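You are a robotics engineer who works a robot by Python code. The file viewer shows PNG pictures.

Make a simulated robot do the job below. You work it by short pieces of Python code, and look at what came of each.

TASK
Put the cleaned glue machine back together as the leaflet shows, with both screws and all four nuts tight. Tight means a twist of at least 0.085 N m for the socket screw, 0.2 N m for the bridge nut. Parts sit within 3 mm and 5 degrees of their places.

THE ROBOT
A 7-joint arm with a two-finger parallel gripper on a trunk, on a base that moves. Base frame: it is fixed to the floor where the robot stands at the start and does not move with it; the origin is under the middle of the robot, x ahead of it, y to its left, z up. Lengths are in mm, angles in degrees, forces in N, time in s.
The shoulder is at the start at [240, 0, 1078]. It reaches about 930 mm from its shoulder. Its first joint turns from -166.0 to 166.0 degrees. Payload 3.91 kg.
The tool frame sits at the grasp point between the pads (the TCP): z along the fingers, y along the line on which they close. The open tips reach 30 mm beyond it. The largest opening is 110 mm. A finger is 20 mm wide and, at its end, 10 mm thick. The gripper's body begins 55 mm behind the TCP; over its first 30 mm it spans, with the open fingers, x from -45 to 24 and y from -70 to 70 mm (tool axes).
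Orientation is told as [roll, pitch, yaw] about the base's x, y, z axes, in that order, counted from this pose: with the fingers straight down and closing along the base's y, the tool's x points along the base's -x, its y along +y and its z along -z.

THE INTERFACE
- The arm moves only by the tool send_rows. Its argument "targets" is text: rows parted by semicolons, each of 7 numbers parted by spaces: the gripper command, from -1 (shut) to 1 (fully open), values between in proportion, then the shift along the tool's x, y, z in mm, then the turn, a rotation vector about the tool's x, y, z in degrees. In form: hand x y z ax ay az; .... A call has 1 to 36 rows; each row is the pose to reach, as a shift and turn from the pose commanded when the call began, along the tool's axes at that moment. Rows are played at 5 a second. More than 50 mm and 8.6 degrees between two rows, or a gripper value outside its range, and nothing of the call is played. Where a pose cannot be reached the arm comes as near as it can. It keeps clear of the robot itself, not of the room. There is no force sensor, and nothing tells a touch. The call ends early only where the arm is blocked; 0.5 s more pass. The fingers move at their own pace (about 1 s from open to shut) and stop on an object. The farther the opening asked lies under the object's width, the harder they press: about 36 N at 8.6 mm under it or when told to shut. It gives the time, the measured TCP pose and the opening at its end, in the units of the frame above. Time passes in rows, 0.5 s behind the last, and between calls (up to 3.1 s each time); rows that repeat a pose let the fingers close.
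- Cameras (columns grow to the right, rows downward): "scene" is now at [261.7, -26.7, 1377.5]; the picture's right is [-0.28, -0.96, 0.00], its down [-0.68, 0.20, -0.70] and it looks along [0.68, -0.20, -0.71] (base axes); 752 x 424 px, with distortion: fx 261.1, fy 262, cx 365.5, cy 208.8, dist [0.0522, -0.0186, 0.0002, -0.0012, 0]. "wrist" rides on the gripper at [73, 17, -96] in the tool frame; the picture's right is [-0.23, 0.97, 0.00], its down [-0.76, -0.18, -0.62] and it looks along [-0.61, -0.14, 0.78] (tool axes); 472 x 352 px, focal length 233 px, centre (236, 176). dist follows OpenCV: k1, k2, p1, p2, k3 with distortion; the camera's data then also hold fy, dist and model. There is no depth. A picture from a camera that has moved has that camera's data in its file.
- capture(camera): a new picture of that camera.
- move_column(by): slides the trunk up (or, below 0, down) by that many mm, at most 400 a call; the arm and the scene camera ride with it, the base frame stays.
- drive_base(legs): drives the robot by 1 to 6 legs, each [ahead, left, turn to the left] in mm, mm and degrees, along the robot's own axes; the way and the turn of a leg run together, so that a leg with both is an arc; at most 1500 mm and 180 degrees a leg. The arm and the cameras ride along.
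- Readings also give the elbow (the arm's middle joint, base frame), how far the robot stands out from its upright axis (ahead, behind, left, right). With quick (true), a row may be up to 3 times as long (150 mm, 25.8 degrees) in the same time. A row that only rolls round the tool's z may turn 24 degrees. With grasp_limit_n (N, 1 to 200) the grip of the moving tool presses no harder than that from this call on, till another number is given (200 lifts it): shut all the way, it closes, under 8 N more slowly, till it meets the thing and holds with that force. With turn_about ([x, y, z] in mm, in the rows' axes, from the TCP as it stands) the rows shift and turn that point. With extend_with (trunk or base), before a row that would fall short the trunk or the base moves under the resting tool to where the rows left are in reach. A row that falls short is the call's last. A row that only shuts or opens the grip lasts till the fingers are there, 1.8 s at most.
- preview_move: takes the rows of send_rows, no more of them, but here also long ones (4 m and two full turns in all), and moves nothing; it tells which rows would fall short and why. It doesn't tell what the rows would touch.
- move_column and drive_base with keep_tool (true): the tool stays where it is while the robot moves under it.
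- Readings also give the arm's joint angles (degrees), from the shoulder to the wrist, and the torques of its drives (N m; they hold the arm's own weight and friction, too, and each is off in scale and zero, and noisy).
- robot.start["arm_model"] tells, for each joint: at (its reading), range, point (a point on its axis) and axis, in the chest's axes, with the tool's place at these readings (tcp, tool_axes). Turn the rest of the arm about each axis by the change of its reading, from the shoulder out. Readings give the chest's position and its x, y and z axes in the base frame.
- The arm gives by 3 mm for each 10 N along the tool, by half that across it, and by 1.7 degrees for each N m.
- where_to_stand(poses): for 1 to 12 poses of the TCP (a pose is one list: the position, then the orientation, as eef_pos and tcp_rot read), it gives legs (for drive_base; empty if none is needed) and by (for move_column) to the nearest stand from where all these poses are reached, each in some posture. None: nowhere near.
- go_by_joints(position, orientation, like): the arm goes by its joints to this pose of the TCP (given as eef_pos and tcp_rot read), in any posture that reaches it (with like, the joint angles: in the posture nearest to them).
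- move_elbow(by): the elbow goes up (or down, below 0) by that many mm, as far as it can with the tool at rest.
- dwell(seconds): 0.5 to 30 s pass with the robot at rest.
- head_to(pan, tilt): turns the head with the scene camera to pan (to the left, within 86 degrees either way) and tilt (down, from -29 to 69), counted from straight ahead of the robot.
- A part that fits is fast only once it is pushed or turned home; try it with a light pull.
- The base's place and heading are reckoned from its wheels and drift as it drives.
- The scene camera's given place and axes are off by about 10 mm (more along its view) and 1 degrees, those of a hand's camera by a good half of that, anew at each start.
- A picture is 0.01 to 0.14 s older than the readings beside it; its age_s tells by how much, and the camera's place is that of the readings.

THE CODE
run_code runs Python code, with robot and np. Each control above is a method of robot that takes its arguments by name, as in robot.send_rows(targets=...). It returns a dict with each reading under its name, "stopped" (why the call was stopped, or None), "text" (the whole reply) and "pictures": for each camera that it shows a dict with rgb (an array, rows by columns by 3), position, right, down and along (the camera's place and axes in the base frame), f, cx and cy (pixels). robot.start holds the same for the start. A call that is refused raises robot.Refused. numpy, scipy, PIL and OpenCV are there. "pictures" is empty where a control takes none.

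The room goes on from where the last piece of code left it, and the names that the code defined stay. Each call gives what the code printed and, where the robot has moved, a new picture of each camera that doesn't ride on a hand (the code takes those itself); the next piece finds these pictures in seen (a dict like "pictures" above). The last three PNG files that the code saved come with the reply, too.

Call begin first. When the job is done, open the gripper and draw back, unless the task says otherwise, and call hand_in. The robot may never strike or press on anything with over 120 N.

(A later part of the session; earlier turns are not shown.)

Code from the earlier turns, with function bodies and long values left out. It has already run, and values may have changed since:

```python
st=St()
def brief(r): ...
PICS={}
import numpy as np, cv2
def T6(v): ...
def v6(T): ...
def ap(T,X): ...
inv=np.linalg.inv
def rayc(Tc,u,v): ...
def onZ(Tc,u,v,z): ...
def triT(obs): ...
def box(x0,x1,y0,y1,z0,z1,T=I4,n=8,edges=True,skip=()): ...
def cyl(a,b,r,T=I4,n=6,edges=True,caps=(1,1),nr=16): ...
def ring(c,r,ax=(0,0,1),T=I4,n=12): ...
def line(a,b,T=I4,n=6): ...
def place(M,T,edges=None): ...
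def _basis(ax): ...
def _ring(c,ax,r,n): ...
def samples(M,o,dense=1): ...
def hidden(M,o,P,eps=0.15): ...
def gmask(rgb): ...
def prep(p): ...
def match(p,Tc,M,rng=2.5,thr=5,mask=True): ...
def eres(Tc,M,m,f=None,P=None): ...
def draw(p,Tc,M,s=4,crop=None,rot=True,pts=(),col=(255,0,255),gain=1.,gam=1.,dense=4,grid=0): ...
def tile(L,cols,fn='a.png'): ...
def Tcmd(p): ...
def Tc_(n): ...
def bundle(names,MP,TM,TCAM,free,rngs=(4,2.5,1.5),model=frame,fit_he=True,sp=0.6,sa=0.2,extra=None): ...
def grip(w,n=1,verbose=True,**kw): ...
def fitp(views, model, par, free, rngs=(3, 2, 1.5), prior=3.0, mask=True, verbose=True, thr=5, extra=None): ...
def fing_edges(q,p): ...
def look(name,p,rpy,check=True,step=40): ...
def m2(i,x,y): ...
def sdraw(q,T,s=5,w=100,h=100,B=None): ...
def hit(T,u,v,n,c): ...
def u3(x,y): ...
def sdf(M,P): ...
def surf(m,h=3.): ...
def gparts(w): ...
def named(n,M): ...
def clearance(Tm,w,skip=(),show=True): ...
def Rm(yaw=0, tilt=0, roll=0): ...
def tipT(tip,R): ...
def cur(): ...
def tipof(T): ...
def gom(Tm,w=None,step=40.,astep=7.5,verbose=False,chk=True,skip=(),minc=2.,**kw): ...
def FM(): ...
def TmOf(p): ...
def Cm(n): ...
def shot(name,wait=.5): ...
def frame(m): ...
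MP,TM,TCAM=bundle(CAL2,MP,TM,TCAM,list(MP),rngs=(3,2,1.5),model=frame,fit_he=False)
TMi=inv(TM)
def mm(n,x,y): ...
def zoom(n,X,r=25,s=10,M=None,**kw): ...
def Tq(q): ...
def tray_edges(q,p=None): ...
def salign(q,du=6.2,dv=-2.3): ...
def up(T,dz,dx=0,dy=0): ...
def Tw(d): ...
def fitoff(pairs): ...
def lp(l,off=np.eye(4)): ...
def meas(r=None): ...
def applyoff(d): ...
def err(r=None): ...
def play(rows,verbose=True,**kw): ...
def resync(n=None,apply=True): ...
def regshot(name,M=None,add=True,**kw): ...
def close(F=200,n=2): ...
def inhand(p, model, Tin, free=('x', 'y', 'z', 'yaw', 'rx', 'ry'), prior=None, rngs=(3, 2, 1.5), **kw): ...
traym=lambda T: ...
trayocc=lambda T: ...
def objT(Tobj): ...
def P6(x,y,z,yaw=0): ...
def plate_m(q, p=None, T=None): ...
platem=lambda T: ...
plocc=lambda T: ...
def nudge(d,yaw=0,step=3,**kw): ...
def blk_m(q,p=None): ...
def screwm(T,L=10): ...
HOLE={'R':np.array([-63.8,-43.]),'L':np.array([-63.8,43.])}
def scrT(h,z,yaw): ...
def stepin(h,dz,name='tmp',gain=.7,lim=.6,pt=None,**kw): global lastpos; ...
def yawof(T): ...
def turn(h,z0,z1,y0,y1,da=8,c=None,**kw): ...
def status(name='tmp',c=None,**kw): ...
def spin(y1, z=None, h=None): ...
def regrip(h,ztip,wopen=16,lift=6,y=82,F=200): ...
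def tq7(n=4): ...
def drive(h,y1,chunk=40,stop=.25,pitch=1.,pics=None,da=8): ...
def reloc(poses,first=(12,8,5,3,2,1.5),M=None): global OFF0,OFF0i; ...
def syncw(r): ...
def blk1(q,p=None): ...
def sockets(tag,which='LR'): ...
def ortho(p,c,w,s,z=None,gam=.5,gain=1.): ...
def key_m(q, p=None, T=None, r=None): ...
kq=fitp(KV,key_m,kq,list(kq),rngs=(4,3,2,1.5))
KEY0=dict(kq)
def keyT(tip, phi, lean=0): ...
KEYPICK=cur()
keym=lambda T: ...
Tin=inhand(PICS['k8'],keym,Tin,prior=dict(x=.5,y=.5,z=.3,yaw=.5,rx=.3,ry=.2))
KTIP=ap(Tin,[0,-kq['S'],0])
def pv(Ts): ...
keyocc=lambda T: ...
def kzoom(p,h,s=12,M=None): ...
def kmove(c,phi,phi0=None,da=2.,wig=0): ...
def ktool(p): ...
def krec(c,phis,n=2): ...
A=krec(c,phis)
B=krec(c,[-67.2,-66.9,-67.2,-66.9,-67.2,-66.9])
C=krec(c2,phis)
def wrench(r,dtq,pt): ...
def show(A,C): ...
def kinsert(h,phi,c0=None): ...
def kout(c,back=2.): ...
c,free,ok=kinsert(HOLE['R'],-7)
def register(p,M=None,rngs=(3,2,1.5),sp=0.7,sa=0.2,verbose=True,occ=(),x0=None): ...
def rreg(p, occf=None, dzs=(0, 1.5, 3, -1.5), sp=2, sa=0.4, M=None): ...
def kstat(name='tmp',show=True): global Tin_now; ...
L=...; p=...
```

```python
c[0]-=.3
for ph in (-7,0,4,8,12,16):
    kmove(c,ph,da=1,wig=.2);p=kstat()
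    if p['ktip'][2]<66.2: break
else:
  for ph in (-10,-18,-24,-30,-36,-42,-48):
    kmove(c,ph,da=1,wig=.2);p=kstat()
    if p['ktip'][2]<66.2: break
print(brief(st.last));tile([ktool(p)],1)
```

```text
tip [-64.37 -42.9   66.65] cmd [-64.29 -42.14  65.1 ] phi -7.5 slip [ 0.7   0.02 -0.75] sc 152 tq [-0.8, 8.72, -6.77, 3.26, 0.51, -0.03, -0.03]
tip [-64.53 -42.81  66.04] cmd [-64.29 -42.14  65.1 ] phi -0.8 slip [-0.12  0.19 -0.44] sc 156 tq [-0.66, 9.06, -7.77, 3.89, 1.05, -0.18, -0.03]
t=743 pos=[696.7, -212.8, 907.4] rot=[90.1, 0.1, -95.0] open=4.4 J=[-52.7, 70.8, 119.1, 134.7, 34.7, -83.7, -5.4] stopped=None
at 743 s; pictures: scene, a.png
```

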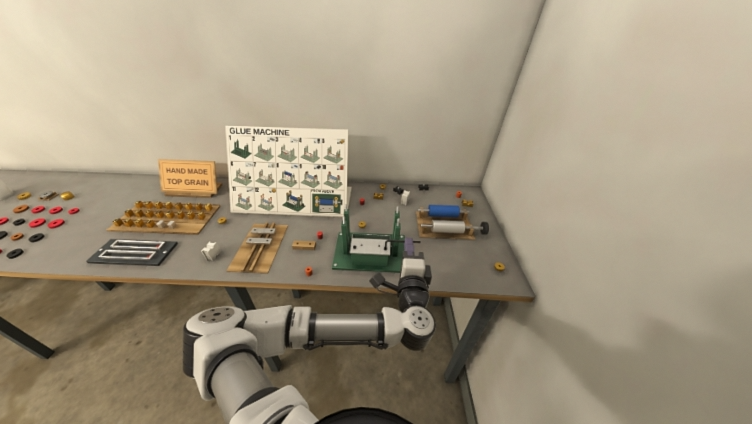

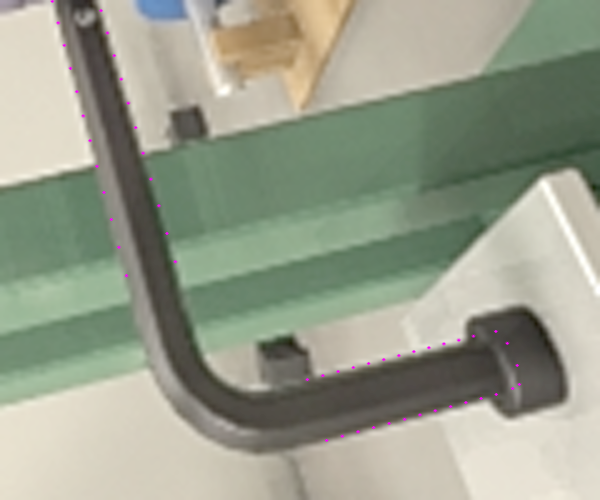

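```python
for z in (64.2,63.4,63.0):
    c[2]=z;kmove(c,0,wig=.15);p=kstat()
def krec(c,phis,n=2):
    out=[]
    for ph in phis:
        r=kmove(c,ph,da=1.);tq=[r['joint torques']];p=kstat('tmp',False);tq.append(st.last['joint torques']);K=p['Tm']@Tin;nn=-K[:3,2]
        out.append(dict(ph=ph,tq=np.array(tq),lag=np.degrees(np.arctan2(nn[1],nn[0]))-ph,d=p['ktip']-c,r=st.last,slip=v6(inv(Tin)@Tin_now),p=p))
        o=out[-1];print(ph,'lag %.2f'%o['lag'],'along z %.2f'%(o['d']@p['Tm'][:3,2]),o['d'],o['slip'][3:],o['tq'].mean(0))
        if abs(o['slip'][4])>1.5 or abs(o['slip'][3])>5: print('slip');break
    return out
if p['ktip'][2]<65: A2=krec(c,np.arange(-1,-21.1,-2))
```

```text
tip [-64.3  -42.75  65.19] cmd [-64.29 -42.14  64.2 ] phi -0.8 slip [ 1.93 -0.19 -0.5 ] sc 156 tq [-0.4, 8.8, -8.43, 3.99, 1.54, -0.14, 0.06]
tip [-64.31 -42.78  64.59] cmd [-64.29 -42.14  63.4 ] phi -0.8 slip [ 0.24  0.16 -0.39] sc 143 tq [-0.82, 8.7, -7.51, 3.84, 0.99, -0.22, 0.01]
tip [-64.34 -42.75  64.57] cmd [-64.29 -42.14  63.  ] phi -0.8 slip [ 0.27  0.17 -0.4 ] sc 142 tq [-0.84, 8.46, -7.55, 3.55, 1.09, -0.24, -0.03]
-1.0 lag -0.39 along z -0.14 [-0.16 -0.67  1.49] [ 0.28  0.16 -0.51] [-0.72  8.55 -6.83  3.65  0.74 -0.21 -0.04]
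-3.0 lag -0.58 along z 0.61 [ 0.57 -0.7   1.44] [ 0.2   0.2  -0.57] [-0.67  7.9  -5.89  4.    0.56 -0.02 -0.06]
-5.0 lag -0.68 along z 1.08 [ 1.01 -0.74  1.53] [-0.02  0.13 -0.41] [-0.48  8.36 -6.35  3.95  0.36 -0.22 -0.04]
-7.0 lag -0.85 along z 1.45 [ 1.35 -0.81  1.5 ] [ 1.83 -0.08 -0.61] [-0.38  8.25 -5.69  4.53  0.39 -0.11  0.01]
-9.0 lag -0.57 along z 1.55 [ 1.44 -0.83  1.54] [ 2.02 -0.26 -0.43] [-0.45  8.84 -5.49  4.9   0.64  0.23 -0.04]
-11.0 lag -0.40 along z 1.89 [ 1.74 -0.87  1.62] [ 1.56 -0.46 -0.3 ] [-0.49  8.68 -5.58  4.36  0.61  0.   -0.03]
-13.0 lag -0.70 along z 1.19 [ 1.03 -0.83  1.44] [ 1.84 -0.   -0.46] [-0.68  8.93 -5.3   4.44  0.33 -0.18 -0.01]
WARN tip [ -77.44 -100.63   95.13] err [ 0.91 -1.31  1.68  0.01 -0.63  0.04] open 4.4 J [-60.9, 79.3, 124.3, 137.0, 40.4, -64.9, -15.5]
-15.0 lag -0.37 along z 1.57 [ 1.33 -1.06  1.55] [ 2.38 -0.08 -0.41] [-0.23  8.82 -5.81  4.51  0.53  0.06 -0.03]
-17.0 lag -0.37 along z 1.55 [ 1.29 -1.07  1.51] [ 2.27  0.2  -0.59] [-0.4   8.73 -5.06  4.36  0.29 -0.07 -0.01]
-19.0 lag -0.42 along z 1.39 [ 1.1  -1.06  1.41] [ 2.63  0.15 -0.69] [-0.38  8.7  -5.49  4.66  0.48  0.16 -0.07]
-21.0 lag -0.55 along z 1.55 [ 1.22 -1.11  1.5 ] [ 2.39  0.22 -0.56] [-0.48  8.92 -5.38  4.08  0.18  0.08  0.01]
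at 762 s; pictures: scene
```

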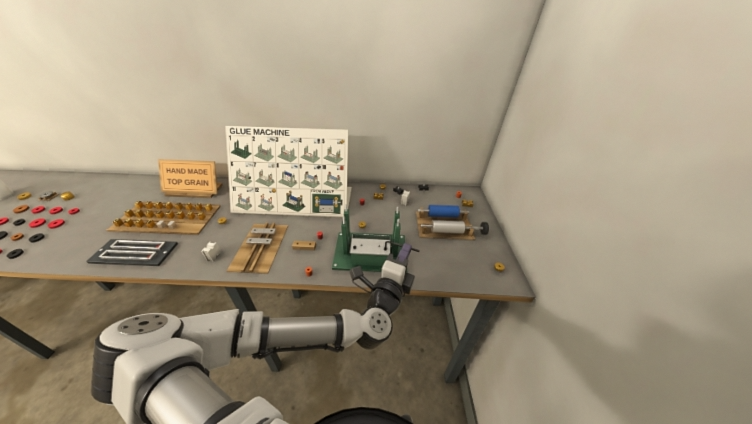

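```python
def kout(c,back=6.5):
    c=c.copy();ph=st.phi+back;kmove(c,ph,da=1)
    for i in range(14):
        p=kstat();t=p['ktip']
        if t[2]>68.4: break
        c[2]=min(c[2]+1.3,t[2]+.6);kmove(c,ph+(.8 if i%2 else -.8),wig=.4)
    else: print('STUCK');return c
    c[2]+=8;kmove(c,st.phi);return c
c=kout(c);p=kstat();tile([ktool(p)],1)
```

```text
tip [-65.06 -42.69  64.32] cmd [-64.29 -42.14  63.  ] phi -15.0 slip [ 0.77  0.25 -0.39] sc 151 tq [-0.5, 8.98, -6.73, 3.44, 0.5, -0.15, -0.1]
tip [-64.95 -42.64  65.13] cmd [-64.29 -42.14  64.3 ] phi -15.4 slip [ 2.17  0.   -0.52] sc 159 tq [-0.39, 9.06, -8.48, 4.07, 1.59, -0.25, 0.04]
tip [-64.65 -42.72  66.01] cmd [-64.29 -42.14  65.6 ] phi -14.2 slip [ 0.08  0.2  -0.22] sc 158 tq [-0.53, 8.91, -8.32, 3.78, 1.37, -0.46, 0.04]
tip [-64.21 -43.2   67.37] cmd [-64.29 -42.14  66.61] phi -15.4 slip [ 0.12  0.35 -0.32] sc 164 tq [0.03, 8.84, -8.46, 3.8, 1.33, -0.22, -0.01]
tip [-64.28 -42.91  68.9 ] cmd [-64.29 -42.14  67.91] phi -14.3 slip [ 0.09  0.29 -0.22] sc 156 tq [-0.49, 9.3, -8.24, 3.88, 1.4, -0.4, 0.04]
tip [-64.31 -42.95  76.56] cmd [-64.29 -42.14  75.91] phi -14.2 slip [ 0.64  0.27 -0.21] sc 151 tq [-0.53, 9.02, -8.31, 3.71, 1.44, -0.37, 0.07]
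at 771 s; pictures: scene, a.png
```

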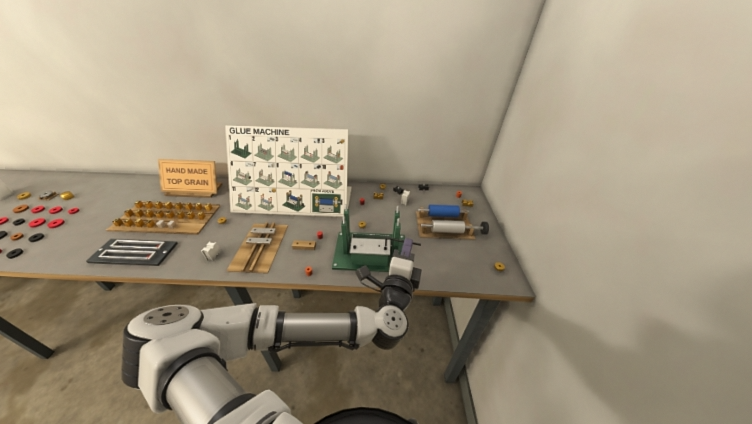

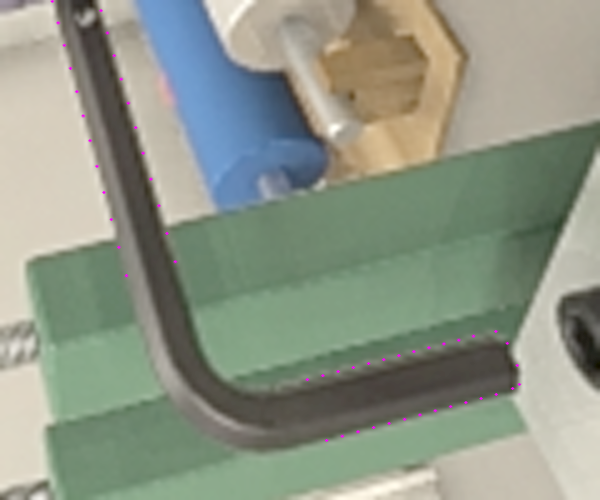

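```python
Tin=T6([0,0,.65,0,0,0])@Tin;KTIP=ap(Tin,[0,-kq['S'],0])
gom([objT(keyT([*HOLE['R'],85],-14)),objT(keyT([*HOLE['L'],85],5))],step=15,verbose=True);st.phi=5;print(st.last['elbow'])
def kinsert(h,phi,sweep=(0,3,-3,6,-6,9,-9,13,-13)):
    c=np.r_[h+[-.4,.6],71.5]
    kmove(c+[0,0,6],st.phi);kmove(c+[0,0,6],phi,da=4);kmove(c,phi);p=kstat()
    for i in range(2):
        c[:2]+=(h-p['ktip'][:2])*(.8,.5)[i];c[2]+=(70,68.8)[i]-p['ktip'][2];kmove(c,phi);p=kstat()
    off=p['ktip'][2]-c[2];free=(p['ktip']-c).copy()
    c[2]=66.5-off;kmove(c,phi)
    for dph in sweep:
        c[2]=65.6-off;kmove(c,phi+dph,da=1,wig=.25);p=kstat()
        if p['ktip'][2]<66.15: break
    else: print('NOT IN');return c,free,False
    for z in (64.9,64.2,63.8):
        c[2]=z-off;kmove(c,st.phi,wig=.15);p=kstat()
        if p['ktip'][2]>z+1.3: break
    return c,free,p['ktip'][2]<65.
c,free,ok=kinsert(HOLE['L'],5.5);print(ok,free);tile([ktool(PICS['tmp'])],1)
```

```text
tip [-56.69 -16.52 117.13] err [ 0.83  0.12  0.9   0.02 -0.07 -0.06] open 4.4 J [-63.1, 77.9, 118.9, 137.5, 31.4, -80.4, -9.6]
[414.0, 211.1, 1005.2]
tip [-65.47  42.62  73.6 ] cmd [-64.1  43.6  71.5] phi 5.4 slip [ 0.1   0.53 -0.36] sc 156 tq [-0.65, 9.53, -8.75, 3.41, 1.5, -0.29, 0.05]
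tip [-63.85  42.8   69.82] cmd [-62.68  43.9   67.9 ] phi 5.4 slip [ 0.7   0.46 -0.45] sc 159 tq [-0.28, 9.59, -8.46, 3.72, 1.5, -0.28, 0.09]
tip [-63.82  42.78  68.72] cmd [-62.61  44.    66.88] phi 5.4 slip [ 0.27  0.5  -0.35] sc 163 tq [-0.46, 9.27, -8.45, 3.97, 1.53, -0.26, 0.05]
tip [-64.21  43.07  65.49] cmd [-62.61  44.    63.76] phi 5.4 slip [ 1.74  0.13 -0.56] sc 151 tq [-0.54, 9.25, -8.13, 3.73, 1.4, -0.36, 0.06]
tip [-64.14  43.07  65.54] cmd [-62.61  44.    63.06] phi 5.4 slip [ 1.12  0.23 -0.41] sc 148 tq [-0.69, 9.05, -8.19, 3.37, 1.43, -0.27, 0.04]
tip [-64.23  42.94  65.12] cmd [-62.61  44.    62.36] phi 5.4 slip [ 0.26  0.35 -0.45] sc 146 tq [-0.77, 9.32, -7.13, 3.25, 0.61, -0.32, -0.05]
tip [-64.18  42.92  64.81] cmd [-62.61  44.    61.96] phi 5.5 slip [ 0.61  0.3  -0.57] sc 149 tq [-0.86, 8.73, -6.96, 3.06, 0.61, -0.18, -0.06]
True [-1.21 -1.22  1.84]
at 784 s; pictures: scene, a.png
```

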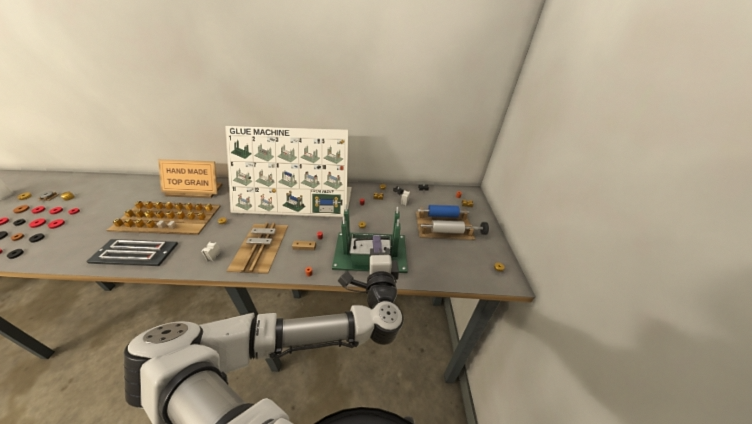

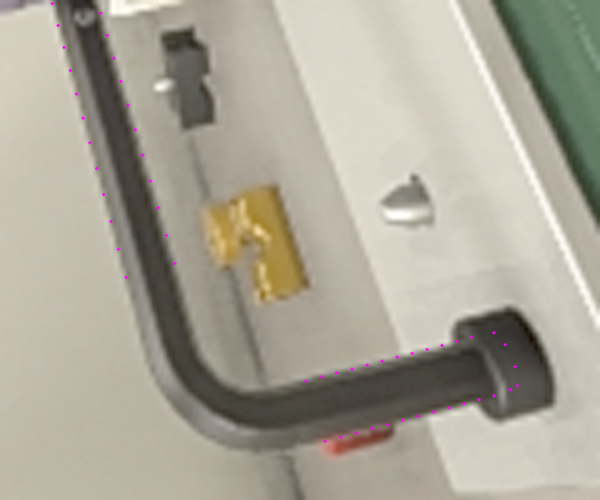

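```python
print(pv([objT(keyT(c,ph)) for ph in (-20,-45,-60,-70)]),clearance(objT(keyT(c,-70)),5,show=False)[:3])
c[0]-=.3
A3=krec(c,np.arange(2,-42.1,-4));print(brief(st.last),st.last['elbow'])
```

```text
every row is in reach [(33.3, 'fR', 'plate'), (43.8, 'fL', 'plate'), (43.9, 'body', 'table')]
2.0 lag 0.06 along z -1.17 [-1.13 -1.07  2.67] [ 0.27  0.09 -0.58] [-0.88  8.9  -6.29  3.33  0.32 -0.21 -0.11]
WARN tip [-63.21 -15.93  94.09] err [-0.29 -0.95  2.43  0.02 -0.48  0.04] open 4.4 J [-66.5, 80.2, 124.5, 136.1, 38.4, -71.3, -16.2]
-2.0 lag 0.17 along z -1.39 [-1.44 -1.17  2.96] [ 0.38  0.14 -0.55] [-1.25  9.07 -6.    3.   -0.04 -0.57 -0.08]
WARN tip [-67.39 -15.76  94.09] err [ 0.96 -0.48  3.12  0.02 -0.29 -0.46] open 4.4 J [-68.9, 82.7, 125.4, 136.5, 40.6, -65.2, -19.5]
-6.0 lag -0.50 along z -0.08 [-0.19 -0.96  3.24] [ 1.68  0.02 -0.38] [-1.85  9.63 -5.72  2.94  0.04 -0.78  0.01]
-10.0 lag -0.20 along z 0.44 [ 0.24 -1.09  3.17] [ 1.38  0.08 -0.27] [-2.04  9.23 -4.81  2.92  0.06 -0.77  0.01]
-14.0 lag -0.46 along z 1.32 [ 1.01 -1.36  2.92] [ 1.25  0.19 -0.31] [-1.9   9.58 -5.07  2.5  -0.11 -0.57 -0.02]
WARN tip [-79.71 -13.53  94.09] err [ 1.62 -1.57  2.94  0.05 -0.44  0.14] open 4.4 J [-75.0, 87.0, 126.8, 135.3, 51.7, -49.2, -30.8]
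-18.0 lag -0.17 along z 1.61 [ 1.15 -1.61  2.75] [ 1.28  0.22 -0.32] [-2.01  9.88 -4.56  2.57 -0.21 -0.27 -0.04]
WARN tip [-83.69 -12.21  94.09] err [ 1.01 -1.66  1.13 -0.05 -0.64  0.14] open 4.4 J [-77.2, 87.8, 126.7, 134.4, 57.2, -43.5, -35.9]
-22.0 lag -0.26 along z 2.27 [ 1.6  -2.03  2.45] [ 1.16  0.23 -0.38] [-1.92  9.87 -5.05  2.58 -0.07 -0.27 -0.04]
-26.0 lag -0.43 along z 2.42 [ 1.56 -2.25  2.49] [ 0.93  0.25 -0.37] [-1.8   9.95 -5.86  2.88  0.15 -0.42 -0.04]
-30.0 lag -0.24 along z 2.71 [ 1.6 -2.6  2.3] [ 0.54  0.11 -0.67] [-1.78 10.1  -4.52  2.3  -0.2   0.15 -0.09]
WARN tip [-94.92  -6.66  94.09] err [ 0.24 -1.72  2.19 -0.43 -0.69 -0.26] open 4.4 J [-82.2, 89.0, 125.1, 129.6, 84.7, -29.8, -63.0]
-34.0 lag -0.54 along z 3.31 [ 1.91 -3.    2.44] [ 0.25  0.13 -0.34] [-2.34  9.99 -5.14  1.31 -0.35 -0.32 -0.03]
-38.0 lag -0.48 along z 3.36 [ 1.71 -3.2   2.44] [ 0.47  0.26 -0.31] [-2.47 10.38 -4.74  1.13 -0.33 -0.2  -0.04]
-42.0 lag -0.36 along z 4.24 [ 2.05 -4.    2.04] [ 0.69  0.16 -0.35] [-1.92 10.87 -4.24  1.17 -0.04 -0.32 -0.08]
t=804 pos=[676.3, -91.9, 906.0] rot=[90.5, -0.2, -136.9] open=4.4 J=[-79.3, 95.5, 127.7, 125.6, 103.3, -34.2, -85.1] stopped=None [318.5, 260.7, 1111.1]
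at 804 s; pictures: scene
```

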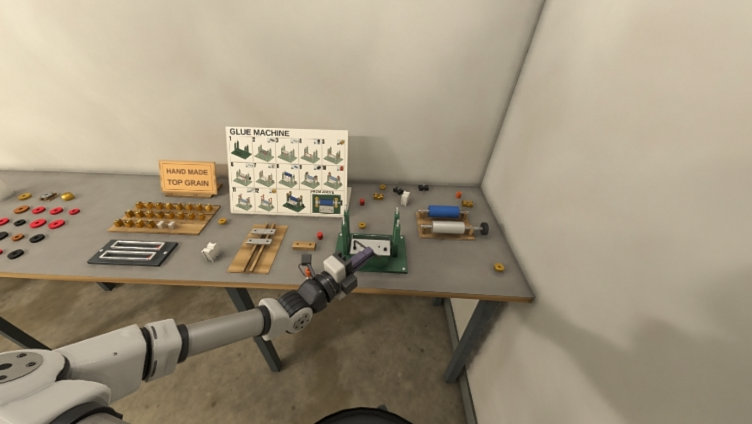

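```python
tile([draw(a['p'],Cm(a['p']),FM()+keym(a['p']['Tm']@Tin),2,dense=1) for a in (A3[0],A3[4],A3[8],A3[-1])],2)
tile([ktool(a['p']) for a in (A3[0],A3[5],A3[-1])],3,'b.png')
for a in A3: print(a['ph'],a['p']['score'],ap(TMi@meas(a['r']),KTIP)-c)
```

```text
2.0 166.7260197955154 [-0.66 -1.22  0.56]
-2.0 157.81365534715513 [ 0.04 -0.88  2.67]
-6.0 162.5318167683506 [ 1.39 -0.36  3.16]
-10.0 163.0059158193087 [ 1.13 -0.87  1.9 ]
-14.0 182.7068223390218 [ 1.01 -1.11  2.36]
-18.0 186.63574091283124 [ 1.69 -1.62  3.12]
-22.0 195.8190271658947 [ 1.13 -1.71  1.16]
-26.0 202.01858602088654 [ 2.39 -2.14  1.66]
-30.0 205.22977045180946 [ 1.13 -2.38  1.86]
-34.0 205.41385618075026 [ 0.75 -2.11  2.21]
-38.0 220.06019304977372 [ 2.87 -2.59  1.76]
-42.0 201.58795582289903 [ 1.89 -2.32  1.5 ]
at 804 s; pictures: a.png, b.png
```

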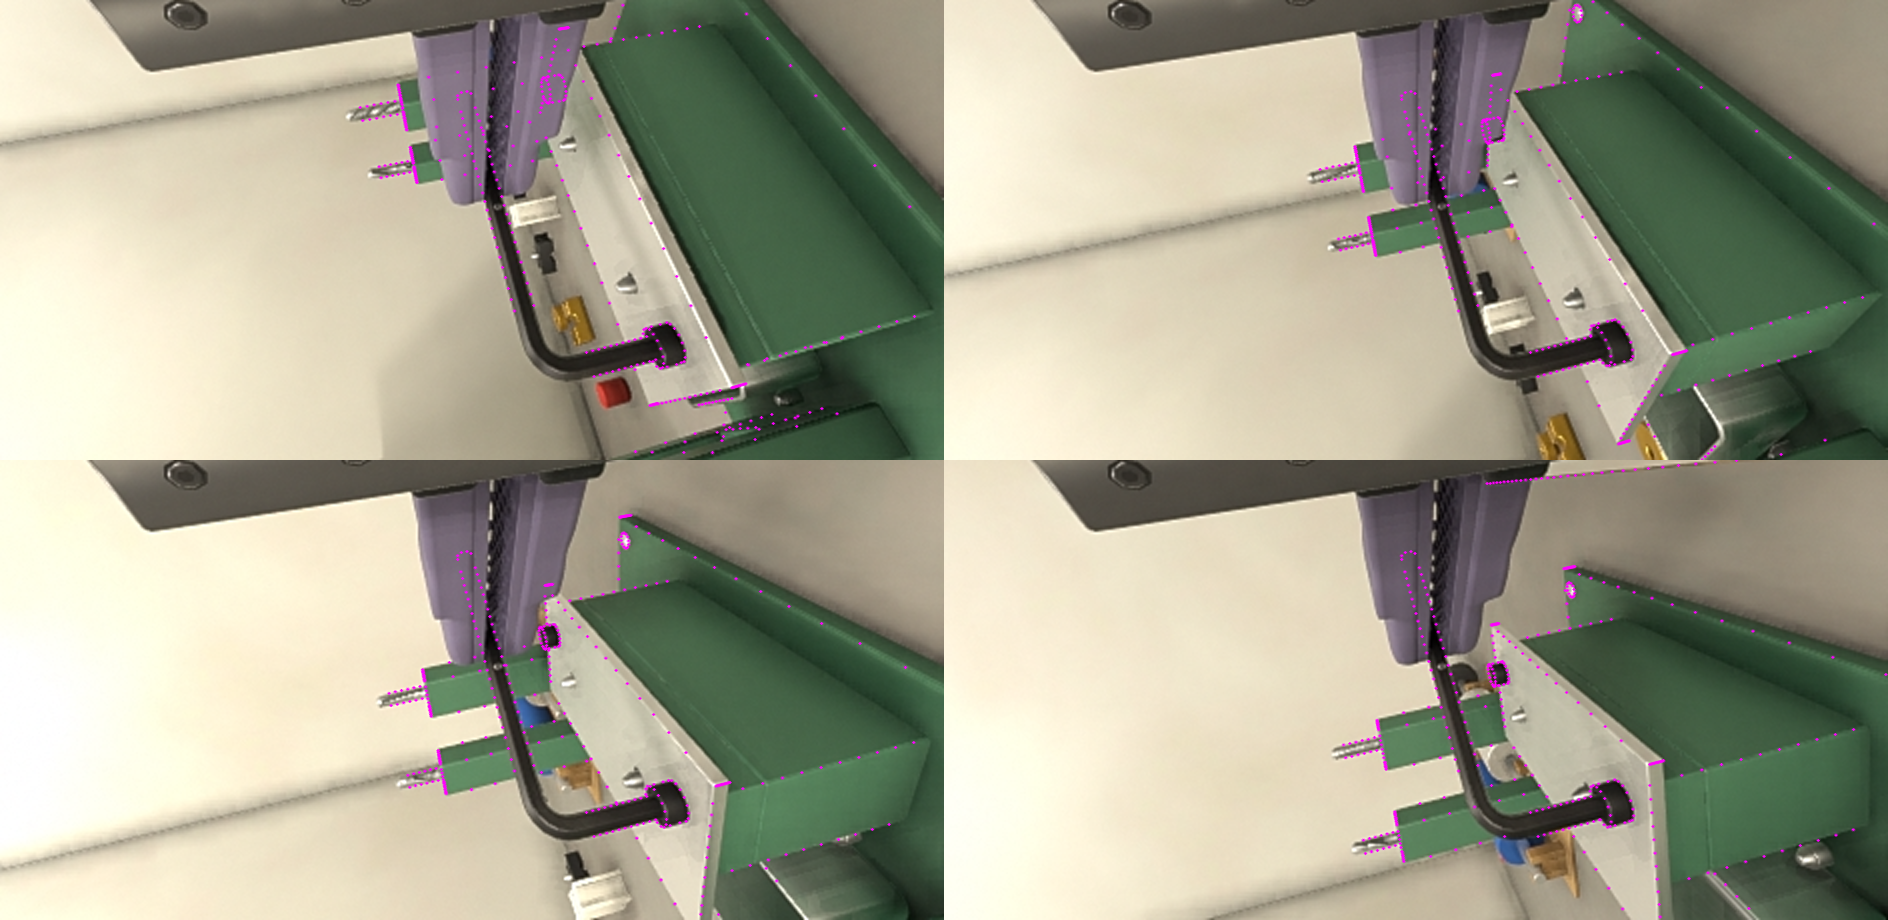

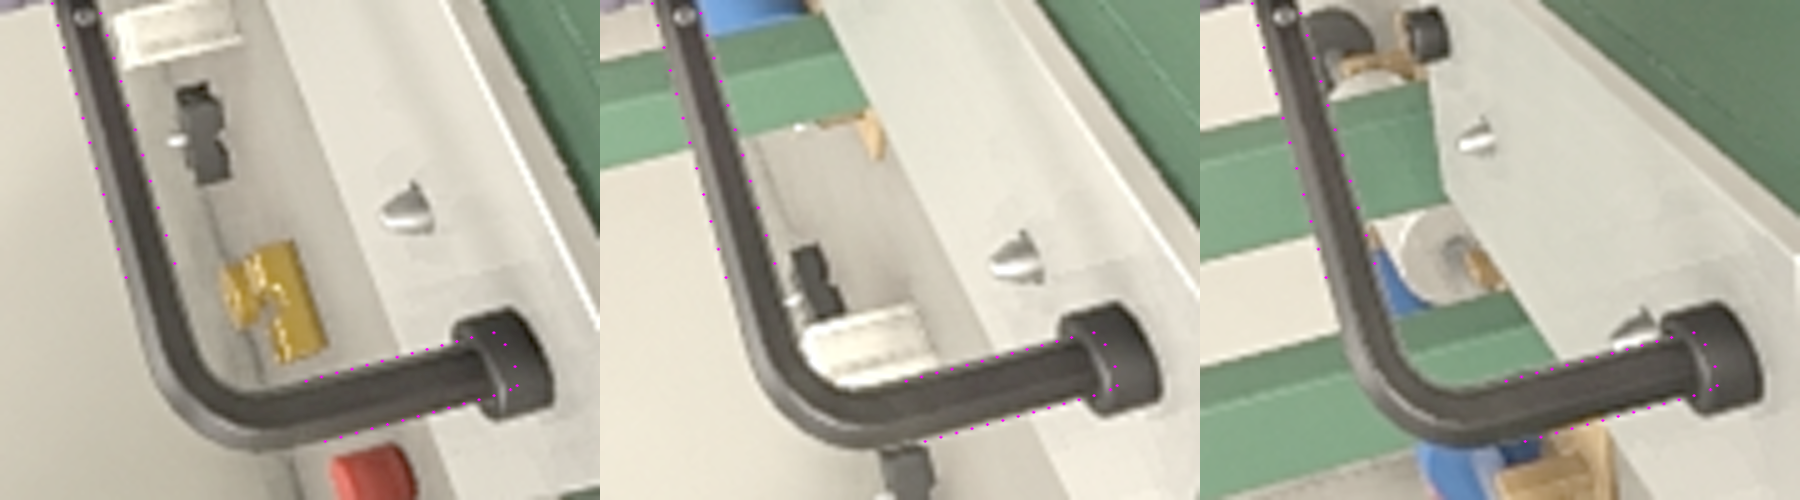

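```python
A4=krec(c,[-42.5,-43,-43.5])
B4=krec(c,[-42,-40,-38,-36,-34,-32])
```

```text
WARN tip [-102.06   -1.38   94.09] err [-0.08 -2.57  2.41 -0.23 -0.49 -0.06] open 4.4 J [-79.0, 96.1, 127.8, 125.4, 104.0, -34.5, -85.9]
-42.5 lag -0.41 along z 3.84 [ 1.79 -3.68  2.16] [ 0.97  0.19 -0.36] [-1.87 10.96 -4.7   1.33  0.04 -0.29 -0.04]
WARN tip [-102.45   -1.03   94.09] err [-0.01 -2.62  2.56 -0.37 -0.49 -0.06] open 4.4 J [-78.7, 96.6, 128.1, 125.1, 104.8, -35.0, -87.2]
-43 lag -0.45 along z 4.06 [ 1.9  -3.86  2.11] [ 0.78  0.27 -0.38] [-1.85 11.21 -5.12  0.41 -0.29 -0.17 -0.07]
WARN tip [-102.84   -0.69   94.09] err [ 0.28 -2.08  1.71 -0.51 -0.78 -0.16] open 4.4 J [-78.4, 96.9, 128.5, 124.6, 106.0, -36.0, -88.3]
-43.5 lag -0.46 along z 4.04 [ 1.9  -3.8   2.34] [ 0.6   0.32 -0.29] [-2.52 11.05 -4.72  0.53 -0.23 -0.26  0.01]
WARN tip [-101.66   -1.72   94.09] err [-0.52 -1.52  3.26 -0.44 -0.43 -0.26] open 4.4 J [-79.2, 95.9, 127.8, 125.5, 103.7, -34.4, -85.8]
-42 lag -0.59 along z 3.24 [ 1.28 -3.35  2.01] [ 1.33  0.16 -0.6 ] [-1.67 10.36 -6.64  1.1  -0.43 -0.72 -0.04]
WARN tip [-100.04   -3.04   94.09] err [-0.47 -1.1   3.32 -0.34 -0.65 -0.16] open 4.4 J [-80.6, 93.8, 126.7, 126.8, 99.7, -32.1, -80.4]
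-40 lag -0.38 along z 1.70 [ 0.31 -2.23  2.35] [ 1.3  -0.02 -0.52] [-1.18 10.64 -7.18  1.27 -0.41 -0.63 -0.06]
-38 lag -0.34 along z 1.23 [ 0.03 -1.91  2.32] [ 1.84  0.14 -0.78] [-1.21 10.06 -6.82  0.78 -0.45 -0.67 -0.11]
WARN tip [-96.67  -5.52  94.09] err [-1.71 -1.15  1.57 -0.01 -0.76 -0.46] open 4.4 J [-82.7, 90.1, 124.8, 129.1, 91.0, -28.8, -69.5]
-36 lag -0.29 along z 1.10 [ 0.01 -1.82  2.26] [ 1.66  0.05 -0.87] [-0.84 10.03 -6.97  1.29 -0.33 -0.82 -0.07]
-34 lag -0.78 along z 1.22 [ 0.17 -1.87  2.02] [ 1.71  0.11 -0.83] [-1.34  9.69 -5.97  0.89 -0.52 -0.39 -0.11]
-32 lag -0.45 along z 1.09 [ 0.13 -1.8   2.29] [ 1.49  0.02 -0.87] [-1.12  9.27 -7.03  1.52 -0.5  -0.87 -0.03]
at 814 s; pictures: scene
```

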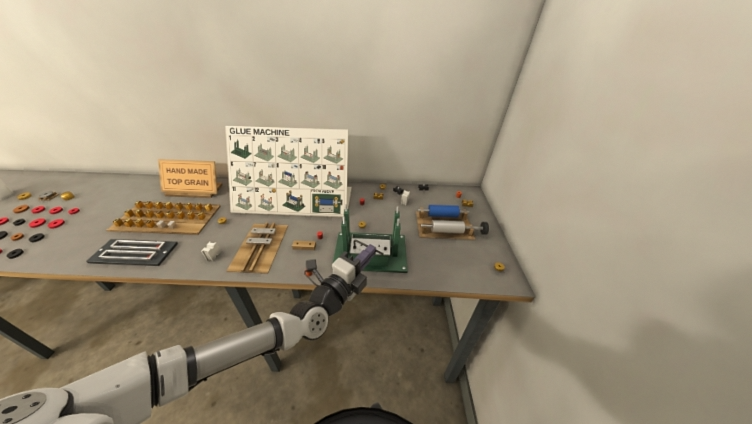

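```python
c=kout(c,back=-3);p=kstat();tile([ktool(p)],1)
```

```text
tip [-62.93  42.13  64.04] cmd [-62.91  44.    61.96] phi -35.1 slip [ 1.6  0.1 -0.8] sc 219 tq [-0.86, 9.75, -6.74, 1.74, -0.31, -0.63, 0.0]
tip [-62.84  42.18  64.2 ] cmd [-62.91  44.    63.26] phi -36.2 slip [ 1.77  0.02 -0.72] sc 209 tq [-0.6, 9.31, -8.32, 2.59, -0.07, -1.08, 0.02]
tip [-62.8   42.42  64.95] cmd [-62.91  44.    64.56] phi -34.6 slip [ 1.09  0.11 -0.45] sc 223 tq [-1.13, 9.96, -8.78, 2.33, 0.24, -1.53, 0.14]
tip [-63.31  42.54  65.49] cmd [-62.91  44.    65.55] phi -36.1 slip [ 0.19  0.36 -0.51] sc 221 tq [-0.68, 9.75, -8.43, 2.68, 0.19, -1.44, 0.07]
tip [-62.76  42.36  66.26] cmd [-62.91  44.    66.09] phi -34.6 slip [ 0.78  0.08 -0.41] sc 210 tq [-0.67, 10.01, -8.69, 2.96, 0.24, -1.4, 0.04]
tip [-62.74  42.72  67.25] cmd [-62.91  44.    66.86] phi -36.0 slip [-0.28  0.42 -0.4 ] sc 233 tq [-0.82, 9.65, -8.95, 2.44, 0.04, -1.4, 0.09]
tip [-62.73  41.86  68.05] cmd [-62.91  44.    67.85] phi -34.7 slip [ 1.13  0.15 -0.48] sc 220 tq [-0.42, 9.72, -8.72, 2.92, 0.34, -1.38, -0.01]
tip [-62.77  42.43  68.99] cmd [-62.91  44.    68.65] phi -36.2 slip [ 0.84  0.14 -0.45] sc 220 tq [-0.22, 9.57, -8.74, 2.84, 0.21, -1.5, 0.01]
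tip [-62.86  42.45  76.71] cmd [-62.91  44.    76.65] phi -36.2 slip [-0.25  0.47 -0.31] sc 216 tq [-0.51, 9.23, -8.86, 2.67, 0.25, -1.48, 0.1]
at 829 s; pictures: scene, a.png
```

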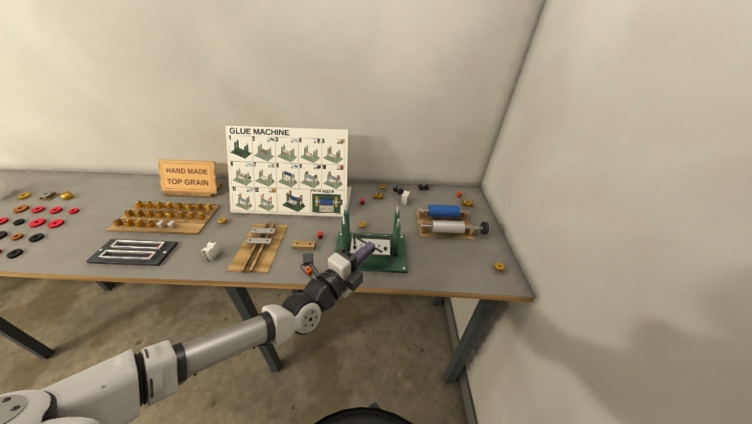

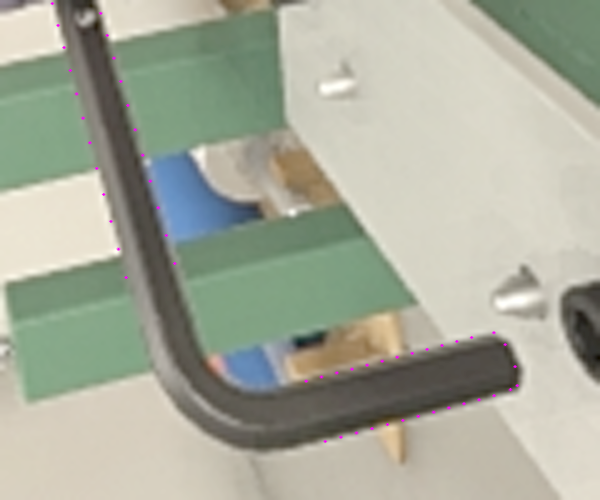

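```python
gom([objT(keyT([*HOLE['L'],85],-30)),objT(keyT([*HOLE['R'],85],-14))],step=15,verbose=True);st.phi=-14
c,free,ok=kinsert(HOLE['R'],-14);print(ok,free)
if ok:
    for ph in np.arange(st.phi-3,-50,-3):
        o=krec(c,[ph])[0];give=(o['d']-free)@o['p']['Tm'][:3,2];print('    give %.2f'%give)
        if give>2.7: break
```

```text
tip [ -76.45 -101.36  117.13] err [-1.4  -0.76 -0.34 -0.17 -0.16  0.24] open 4.4 J [-60.0, 81.6, 121.2, 139.7, 35.4, -67.4, -14.0]
tip [-64.39 -43.37  72.14] cmd [-64.1 -42.2  71.5] phi -14.5 slip [ 0.11  0.3  -0.13] sc 149 tq [-0.47, 9.5, -8.35, 3.74, 1.39, -0.45, 0.03]
tip [-63.49 -42.38  70.17] cmd [-63.55 -41.75  69.36] phi -14.4 slip [ 0.93  0.21 -0.26] sc 154 tq [-0.76, 9.4, -8.49, 3.8, 1.34, -0.42, 0.04]
tip [-63.57 -42.37  68.86] cmd [-63.65 -41.96  67.98] phi -14.4 slip [-0.16  0.26 -0.08] sc 156 tq [-0.32, 9.25, -8.51, 3.57, 1.37, -0.4, 0.02]
tip [-63.61 -42.76  65.94] cmd [-63.65 -41.96  64.73] phi -14.4 slip [ 0.21  0.2  -0.17] sc 159 tq [-0.72, 9.41, -8.33, 3.87, 1.31, -0.46, 0.08]
tip [-63.51 -42.82  64.84] cmd [-63.65 -41.96  64.03] phi -14.5 slip [ 2.43 -0.03 -0.37] sc 154 tq [-0.56, 8.94, -8.32, 3.87, 1.41, -0.48, 0.06]
tip [-63.52 -42.85  64.55] cmd [-63.65 -41.96  63.33] phi -14.5 slip [ 1.46  0.15 -0.31] sc 150 tq [-0.64, 8.9, -8.18, 3.64, 1.17, -0.41, 0.04]
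tip [-63.63 -42.93  64.44] cmd [-63.65 -41.96  62.93] phi -14.5 slip [ 0.69  0.17 -0.19] sc 147 tq [-0.55, 8.83, -6.59, 3.36, 0.5, -0.36, 0.0]
True [ 0.08 -0.42  0.87]
-17 lag -0.02 along z 0.59 [ 0.26 -1.15  1.37] [ 2.63  0.27 -0.57] [-0.97  9.16 -6.33  3.38  0.57 -0.25 -0.06]
    give 0.38
-20 lag -0.61 along z 1.44 [ 0.96 -1.52  1.38] [ 2.66  0.24 -0.62] [-1.5   9.21 -5.28  3.33  0.21 -0.46 -0.06]
    give 1.21
-23 lag -0.77 along z 2.27 [ 1.64 -1.86  1.46] [ 1.88  0.16 -0.37] [-1.21  8.96 -5.33  3.28 -0.06 -0.57 -0.04]
    give 2.02
-26 lag -0.47 along z 2.31 [ 1.64 -1.88  1.53] [ 1.98  0.13 -0.3 ] [-1.04  9.23 -5.36  4.12  0.16 -0.11 -0.03]
    give 2.05
-29 lag -0.17 along z 2.32 [ 1.57 -1.93  1.53] [ 2.15  0.11 -0.23] [-1.47  9.36 -4.94  4.06  0.18 -0.18  0.02]
    give 2.04
WARN tip [-93.88 -93.71  95.06] err [ 1.36 -2.74  2.09 -0.11 -0.42  0.04] open 4.4 J [-69.6, 86.1, 125.6, 135.0, 56.7, -41.0, -34.0]
-32 lag -0.29 along z 2.63 [ 1.75 -2.15  1.58] [ 2.14  0.02 -0.17] [-1.34  9.37 -5.48  3.46  0.22 -0.17 -0.04]
    give 2.34
-35 lag -0.31 along z 2.64 [ 1.65 -2.24  1.55] [ 2.26  0.12 -0.03] [-1.82  9.84 -5.58  3.26  0.17 -0.31  0.02]
    give 2.33
-38 lag -0.54 along z 2.73 [ 1.57 -2.39  1.43] [ 2.15  0.15 -0.05] [-2.21  9.55 -5.46  2.92  0.07 -0.39 -0.01]
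    give 2.40
-41 lag -0.55 along z 3.01 [ 1.64 -2.67  1.5 ] [ 2.19  0.11 -0.11] [-2.1   9.66 -5.94  2.5  -0.08 -0.54 -0.02]
    give 2.66
WARN tip [-103.98  -86.29   95.06] err [ 0.84 -2.51  1.35 -0.31 -0.56  0.04] open 4.4 J [-75.6, 85.3, 123.1, 130.3, 85.7, -24.9, -61.5]
-44 lag -0.28 along z 3.66 [ 1.92 -3.25  1.33] [ 1.64  0.24 -0.27] [-1.75 10.12 -6.07  2.82  0.   -0.45 -0.03]
    give 3.30
at 856 s; pictures: scene
```

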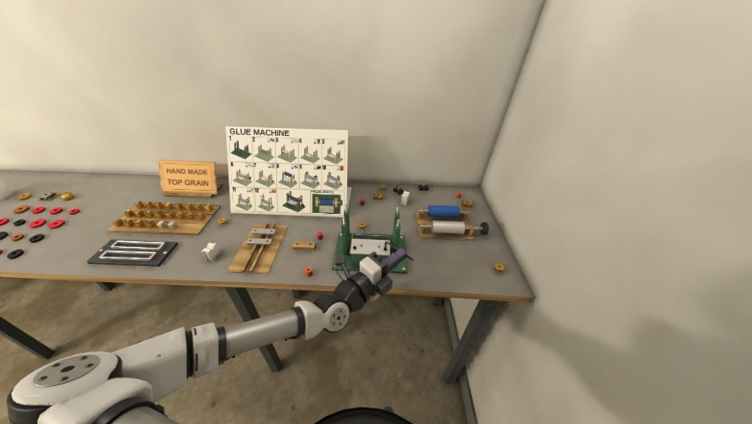

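```python
c=kout(c,back=7.5);p=kstat()
gom(objT(keyT([*HOLE['R'],100],-12)),step=20,verbose=True)
gom(objT(keyT([-75,-110,150],-5)),verbose=True)
gom(tipT([-30,-225,150],Rm(-59)),astep=6,verbose=True);print(st.last['elbow'])
p=shot('k20');tile([draw(p,TCAM,keym(Tin),3,dense=1)],1)
```

```text
tip [-63.79 -43.05  64.3 ] cmd [-63.65 -41.96  62.93] phi -37.2 slip [ 0.74  0.32 -0.1 ] sc 105 tq [-0.95, 9.43, -7.47, 2.12, -0.02, -0.86, 0.01]
tip [-63.8  -43.01  64.39] cmd [-63.65 -41.96  64.23] phi -37.6 slip [ 0.72  0.32 -0.04] sc 109 tq [-0.44, 9.15, -8.48, 3.02, 0.48, -1.06, 0.02]
tip [-63.62 -42.9   65.21] cmd [-63.65 -41.96  64.99] phi -36.2 slip [ 2.48  0.22 -0.07] sc 114 tq [-0.79, 8.85, -8.57, 3.21, 0.61, -1.22, 0.1]
tip [-63.85 -42.85  66.37] cmd [-63.65 -41.96  65.81] phi -37.5 slip [0.29 0.39 0.15] sc 119 tq [-0.61, 9.23, -9.09, 3.21, 0.65, -1.15, 0.08]
tip [-63.41 -42.85  67.68] cmd [-63.65 -41.96  66.97] phi -36.0 slip [0.36 0.38 0.15] sc 118 tq [-0.43, 9.61, -8.67, 3.31, 0.75, -1.0, 0.06]
tip [-63.38 -42.74  68.47] cmd [-63.65 -41.96  68.27] phi -37.6 slip [0.27 0.4  0.14] sc 116 tq [-0.47, 9.67, -8.93, 3.11, 0.6, -1.1, 0.08]
tip [-64.33 -42.61  76.35] cmd [-63.65 -41.96  76.27] phi -37.6 slip [1.19 0.25 0.01] sc 115 tq [-0.61, 8.93, -8.72, 2.95, 0.61, -1.03, 0.03]
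 tip [ -74.4  -101.77  132.13] err [-1.41 -0.65  1.42 -0.05 -0.09 -0.16] open 4.3 J [-57.8, 84.7, 118.8, 141.1, 30.8, -71.4, -14.0]
 tip [ -78.43 -169.83  182.13] err [-1.46  0.48 -0.01 -0.15  0.03 -0.06] open 4.3 J [-40.3, 79.7, 106.6, 141.2, 19.1, -92.9, -2.2]
 tip [ -30. -225.  150.] err [-2.03 -0.07  1.11 -0.3  -0.03  0.  ] open 4.3 J [-14.8, 85.9, 75.8, 83.9, -84.5, -103.4, -4.2]
[582.7, -30.3, 1115.7]
at 874 s; pictures: scene, a.png
```

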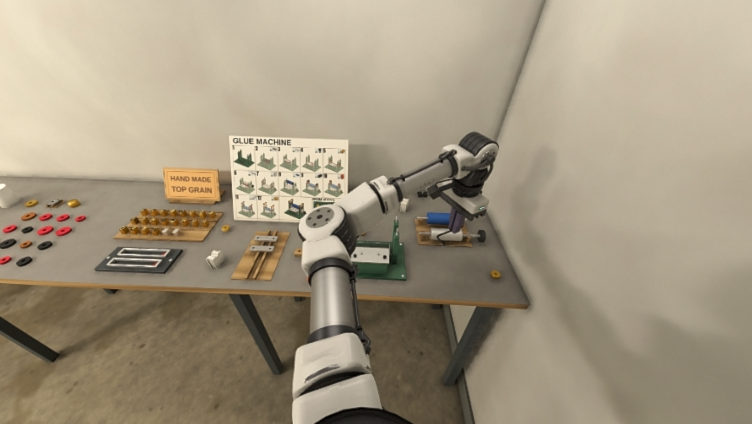

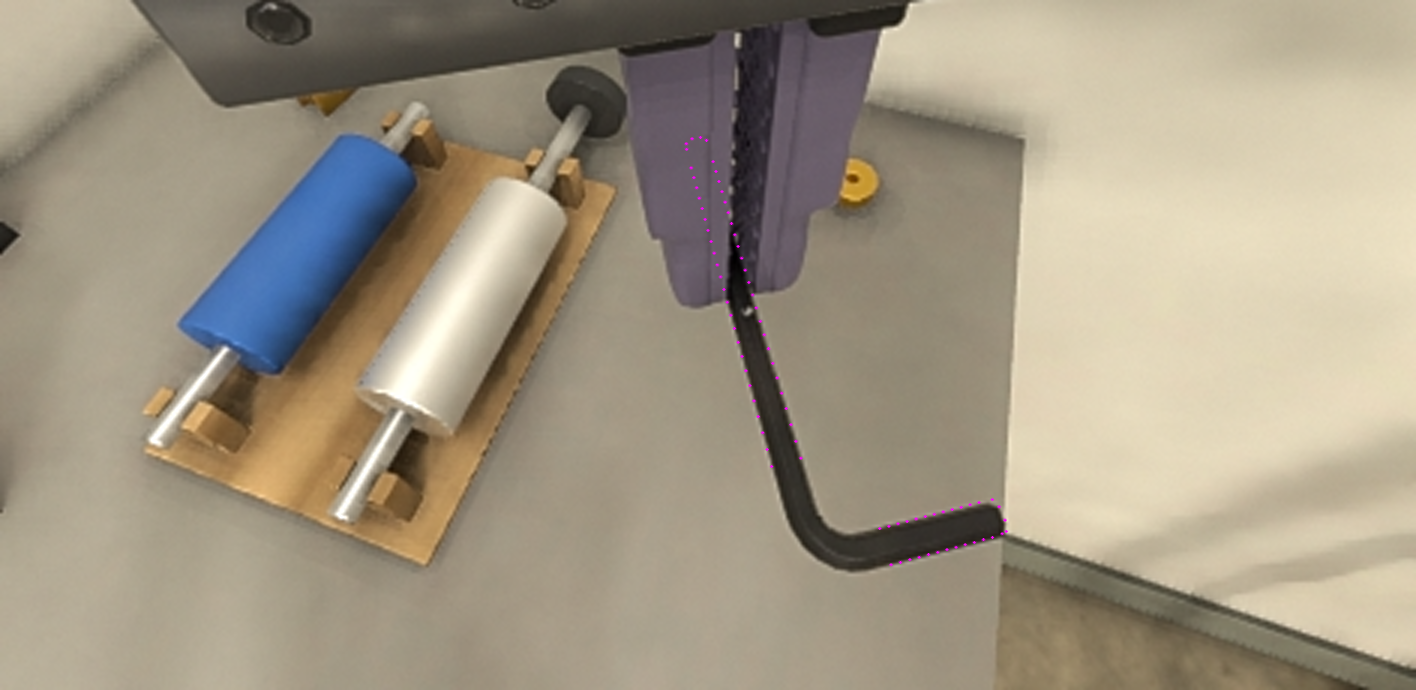

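```python
gom(up(KEYPICK,25),step=25,chk=False);print(st.last['elbow'])
gom(up(KEYPICK,4),step=8,chk=False);tq0=np.array(st.last['joint torques'])
for dz in (2.5,1.5,.7,0):
    gom(up(KEYPICK,dz),step=3,chk=False);tq=np.array(st.last['joint torques']);print(dz,tq-tq0)
    if abs(tq[2]-tq0[2])+abs(tq[1]-tq0[1])>1.5: break
nudge([0,0,.4],chk=False);grip(16,2,grasp_limit_n=200)
gom(up(cur(),30),step=10,chk=False);p=shot('k21');q=fitp([(p,Cm(p))],key_m,KEY0,['x','y','yaw'],rngs=(5,3,2))
tile([draw(p,Cm(p),key_m(KEY0),3,dense=1)],1)
```

```text
[578.0, -52.7, 1053.7]
2.5 [-0.06 -0.22  0.22  0.13  0.1   0.16  0.01]
1.5 [-0.09 -0.83  0.48 -0.02 -0.12 -0.07  0.07]
0.7 [-0.17 -1.33  0.94 -0.37  0.02  0.14  0.08]
open 16.5 err [-6.35 -0.31  1.9 ]
n 73 med 0.05 x=-14.80(0.09) y=-175.47(0.04) yaw=-58.82(0.09)
at 881 s; pictures: scene, a.png
```

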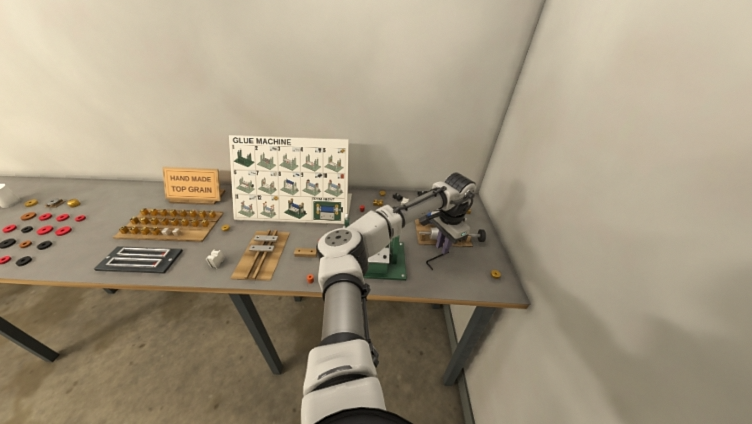

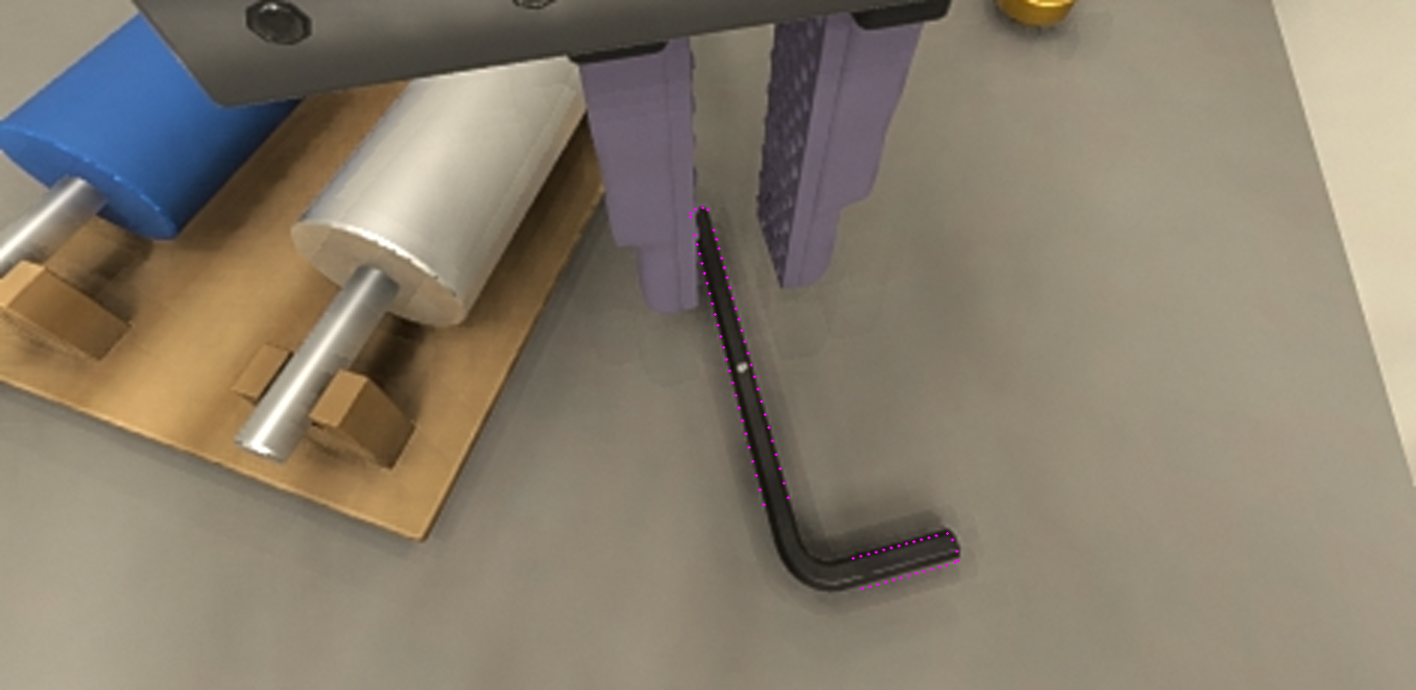

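```python
gom(tipT([-30,-215,170],Rm(-59)))
r=robot.move_elbow(by=110);st.last=r;print(r['elbow'],r['joint angles'],err())
gom(tipT([-119,26,170],Rm(-90)),verbose=True);gom(tipT([-119,60,165],Rm(-179)),verbose=True)
sockets('h1')
tile([ortho(t+k,[*HOLE[k],68],16,30) for t in('h0','h1') for k in 'LR'],4)
```

```text
[565.6, -21.5, 1242.7] [-16.9, 108.9, 98.9, 84.4, -109.7, -83.5, -1.1] [-1.01 -0.12 -0.41 -0.11 -0.15  0.  ]
 tip [-119.   26.  170.] err [-1.22  0.93 -1.72 -0.41 -0.05 -0.3 ] open 16.5 J [-58.1, 105.1, 87.6, 112.2, -105.2, -86.3, 41.0]
 tip [-119.   60.  165.] err [-0.98 -0.25  0.51 -0.21 -0.25 -0.2 ] open 16.5 J [-61.2, 97.8, 83.3, 111.5, -99.8, -93.1, 132.9]
reg n 107 med 0.16 dtip [ 0.56 -1.05  0.98] drot [-0.3   0.01  0.27] sd [0.06 0.11 0.14]
reg n 112 med 0.24 dtip [-0.03 -1.05  1.57] drot [-0.09  0.08  0.11] sd [0.04 0.05 0.08]
WARN tip [-119.   -25.8   80. ] err [-0.15  0.35  2.68 -0.21 -0.15  0.2 ] open 16.5 J [-51.0, 89.9, 92.2, 114.2, -89.0, -88.0, 121.3]
at 895 s; pictures: scene, a.png
```

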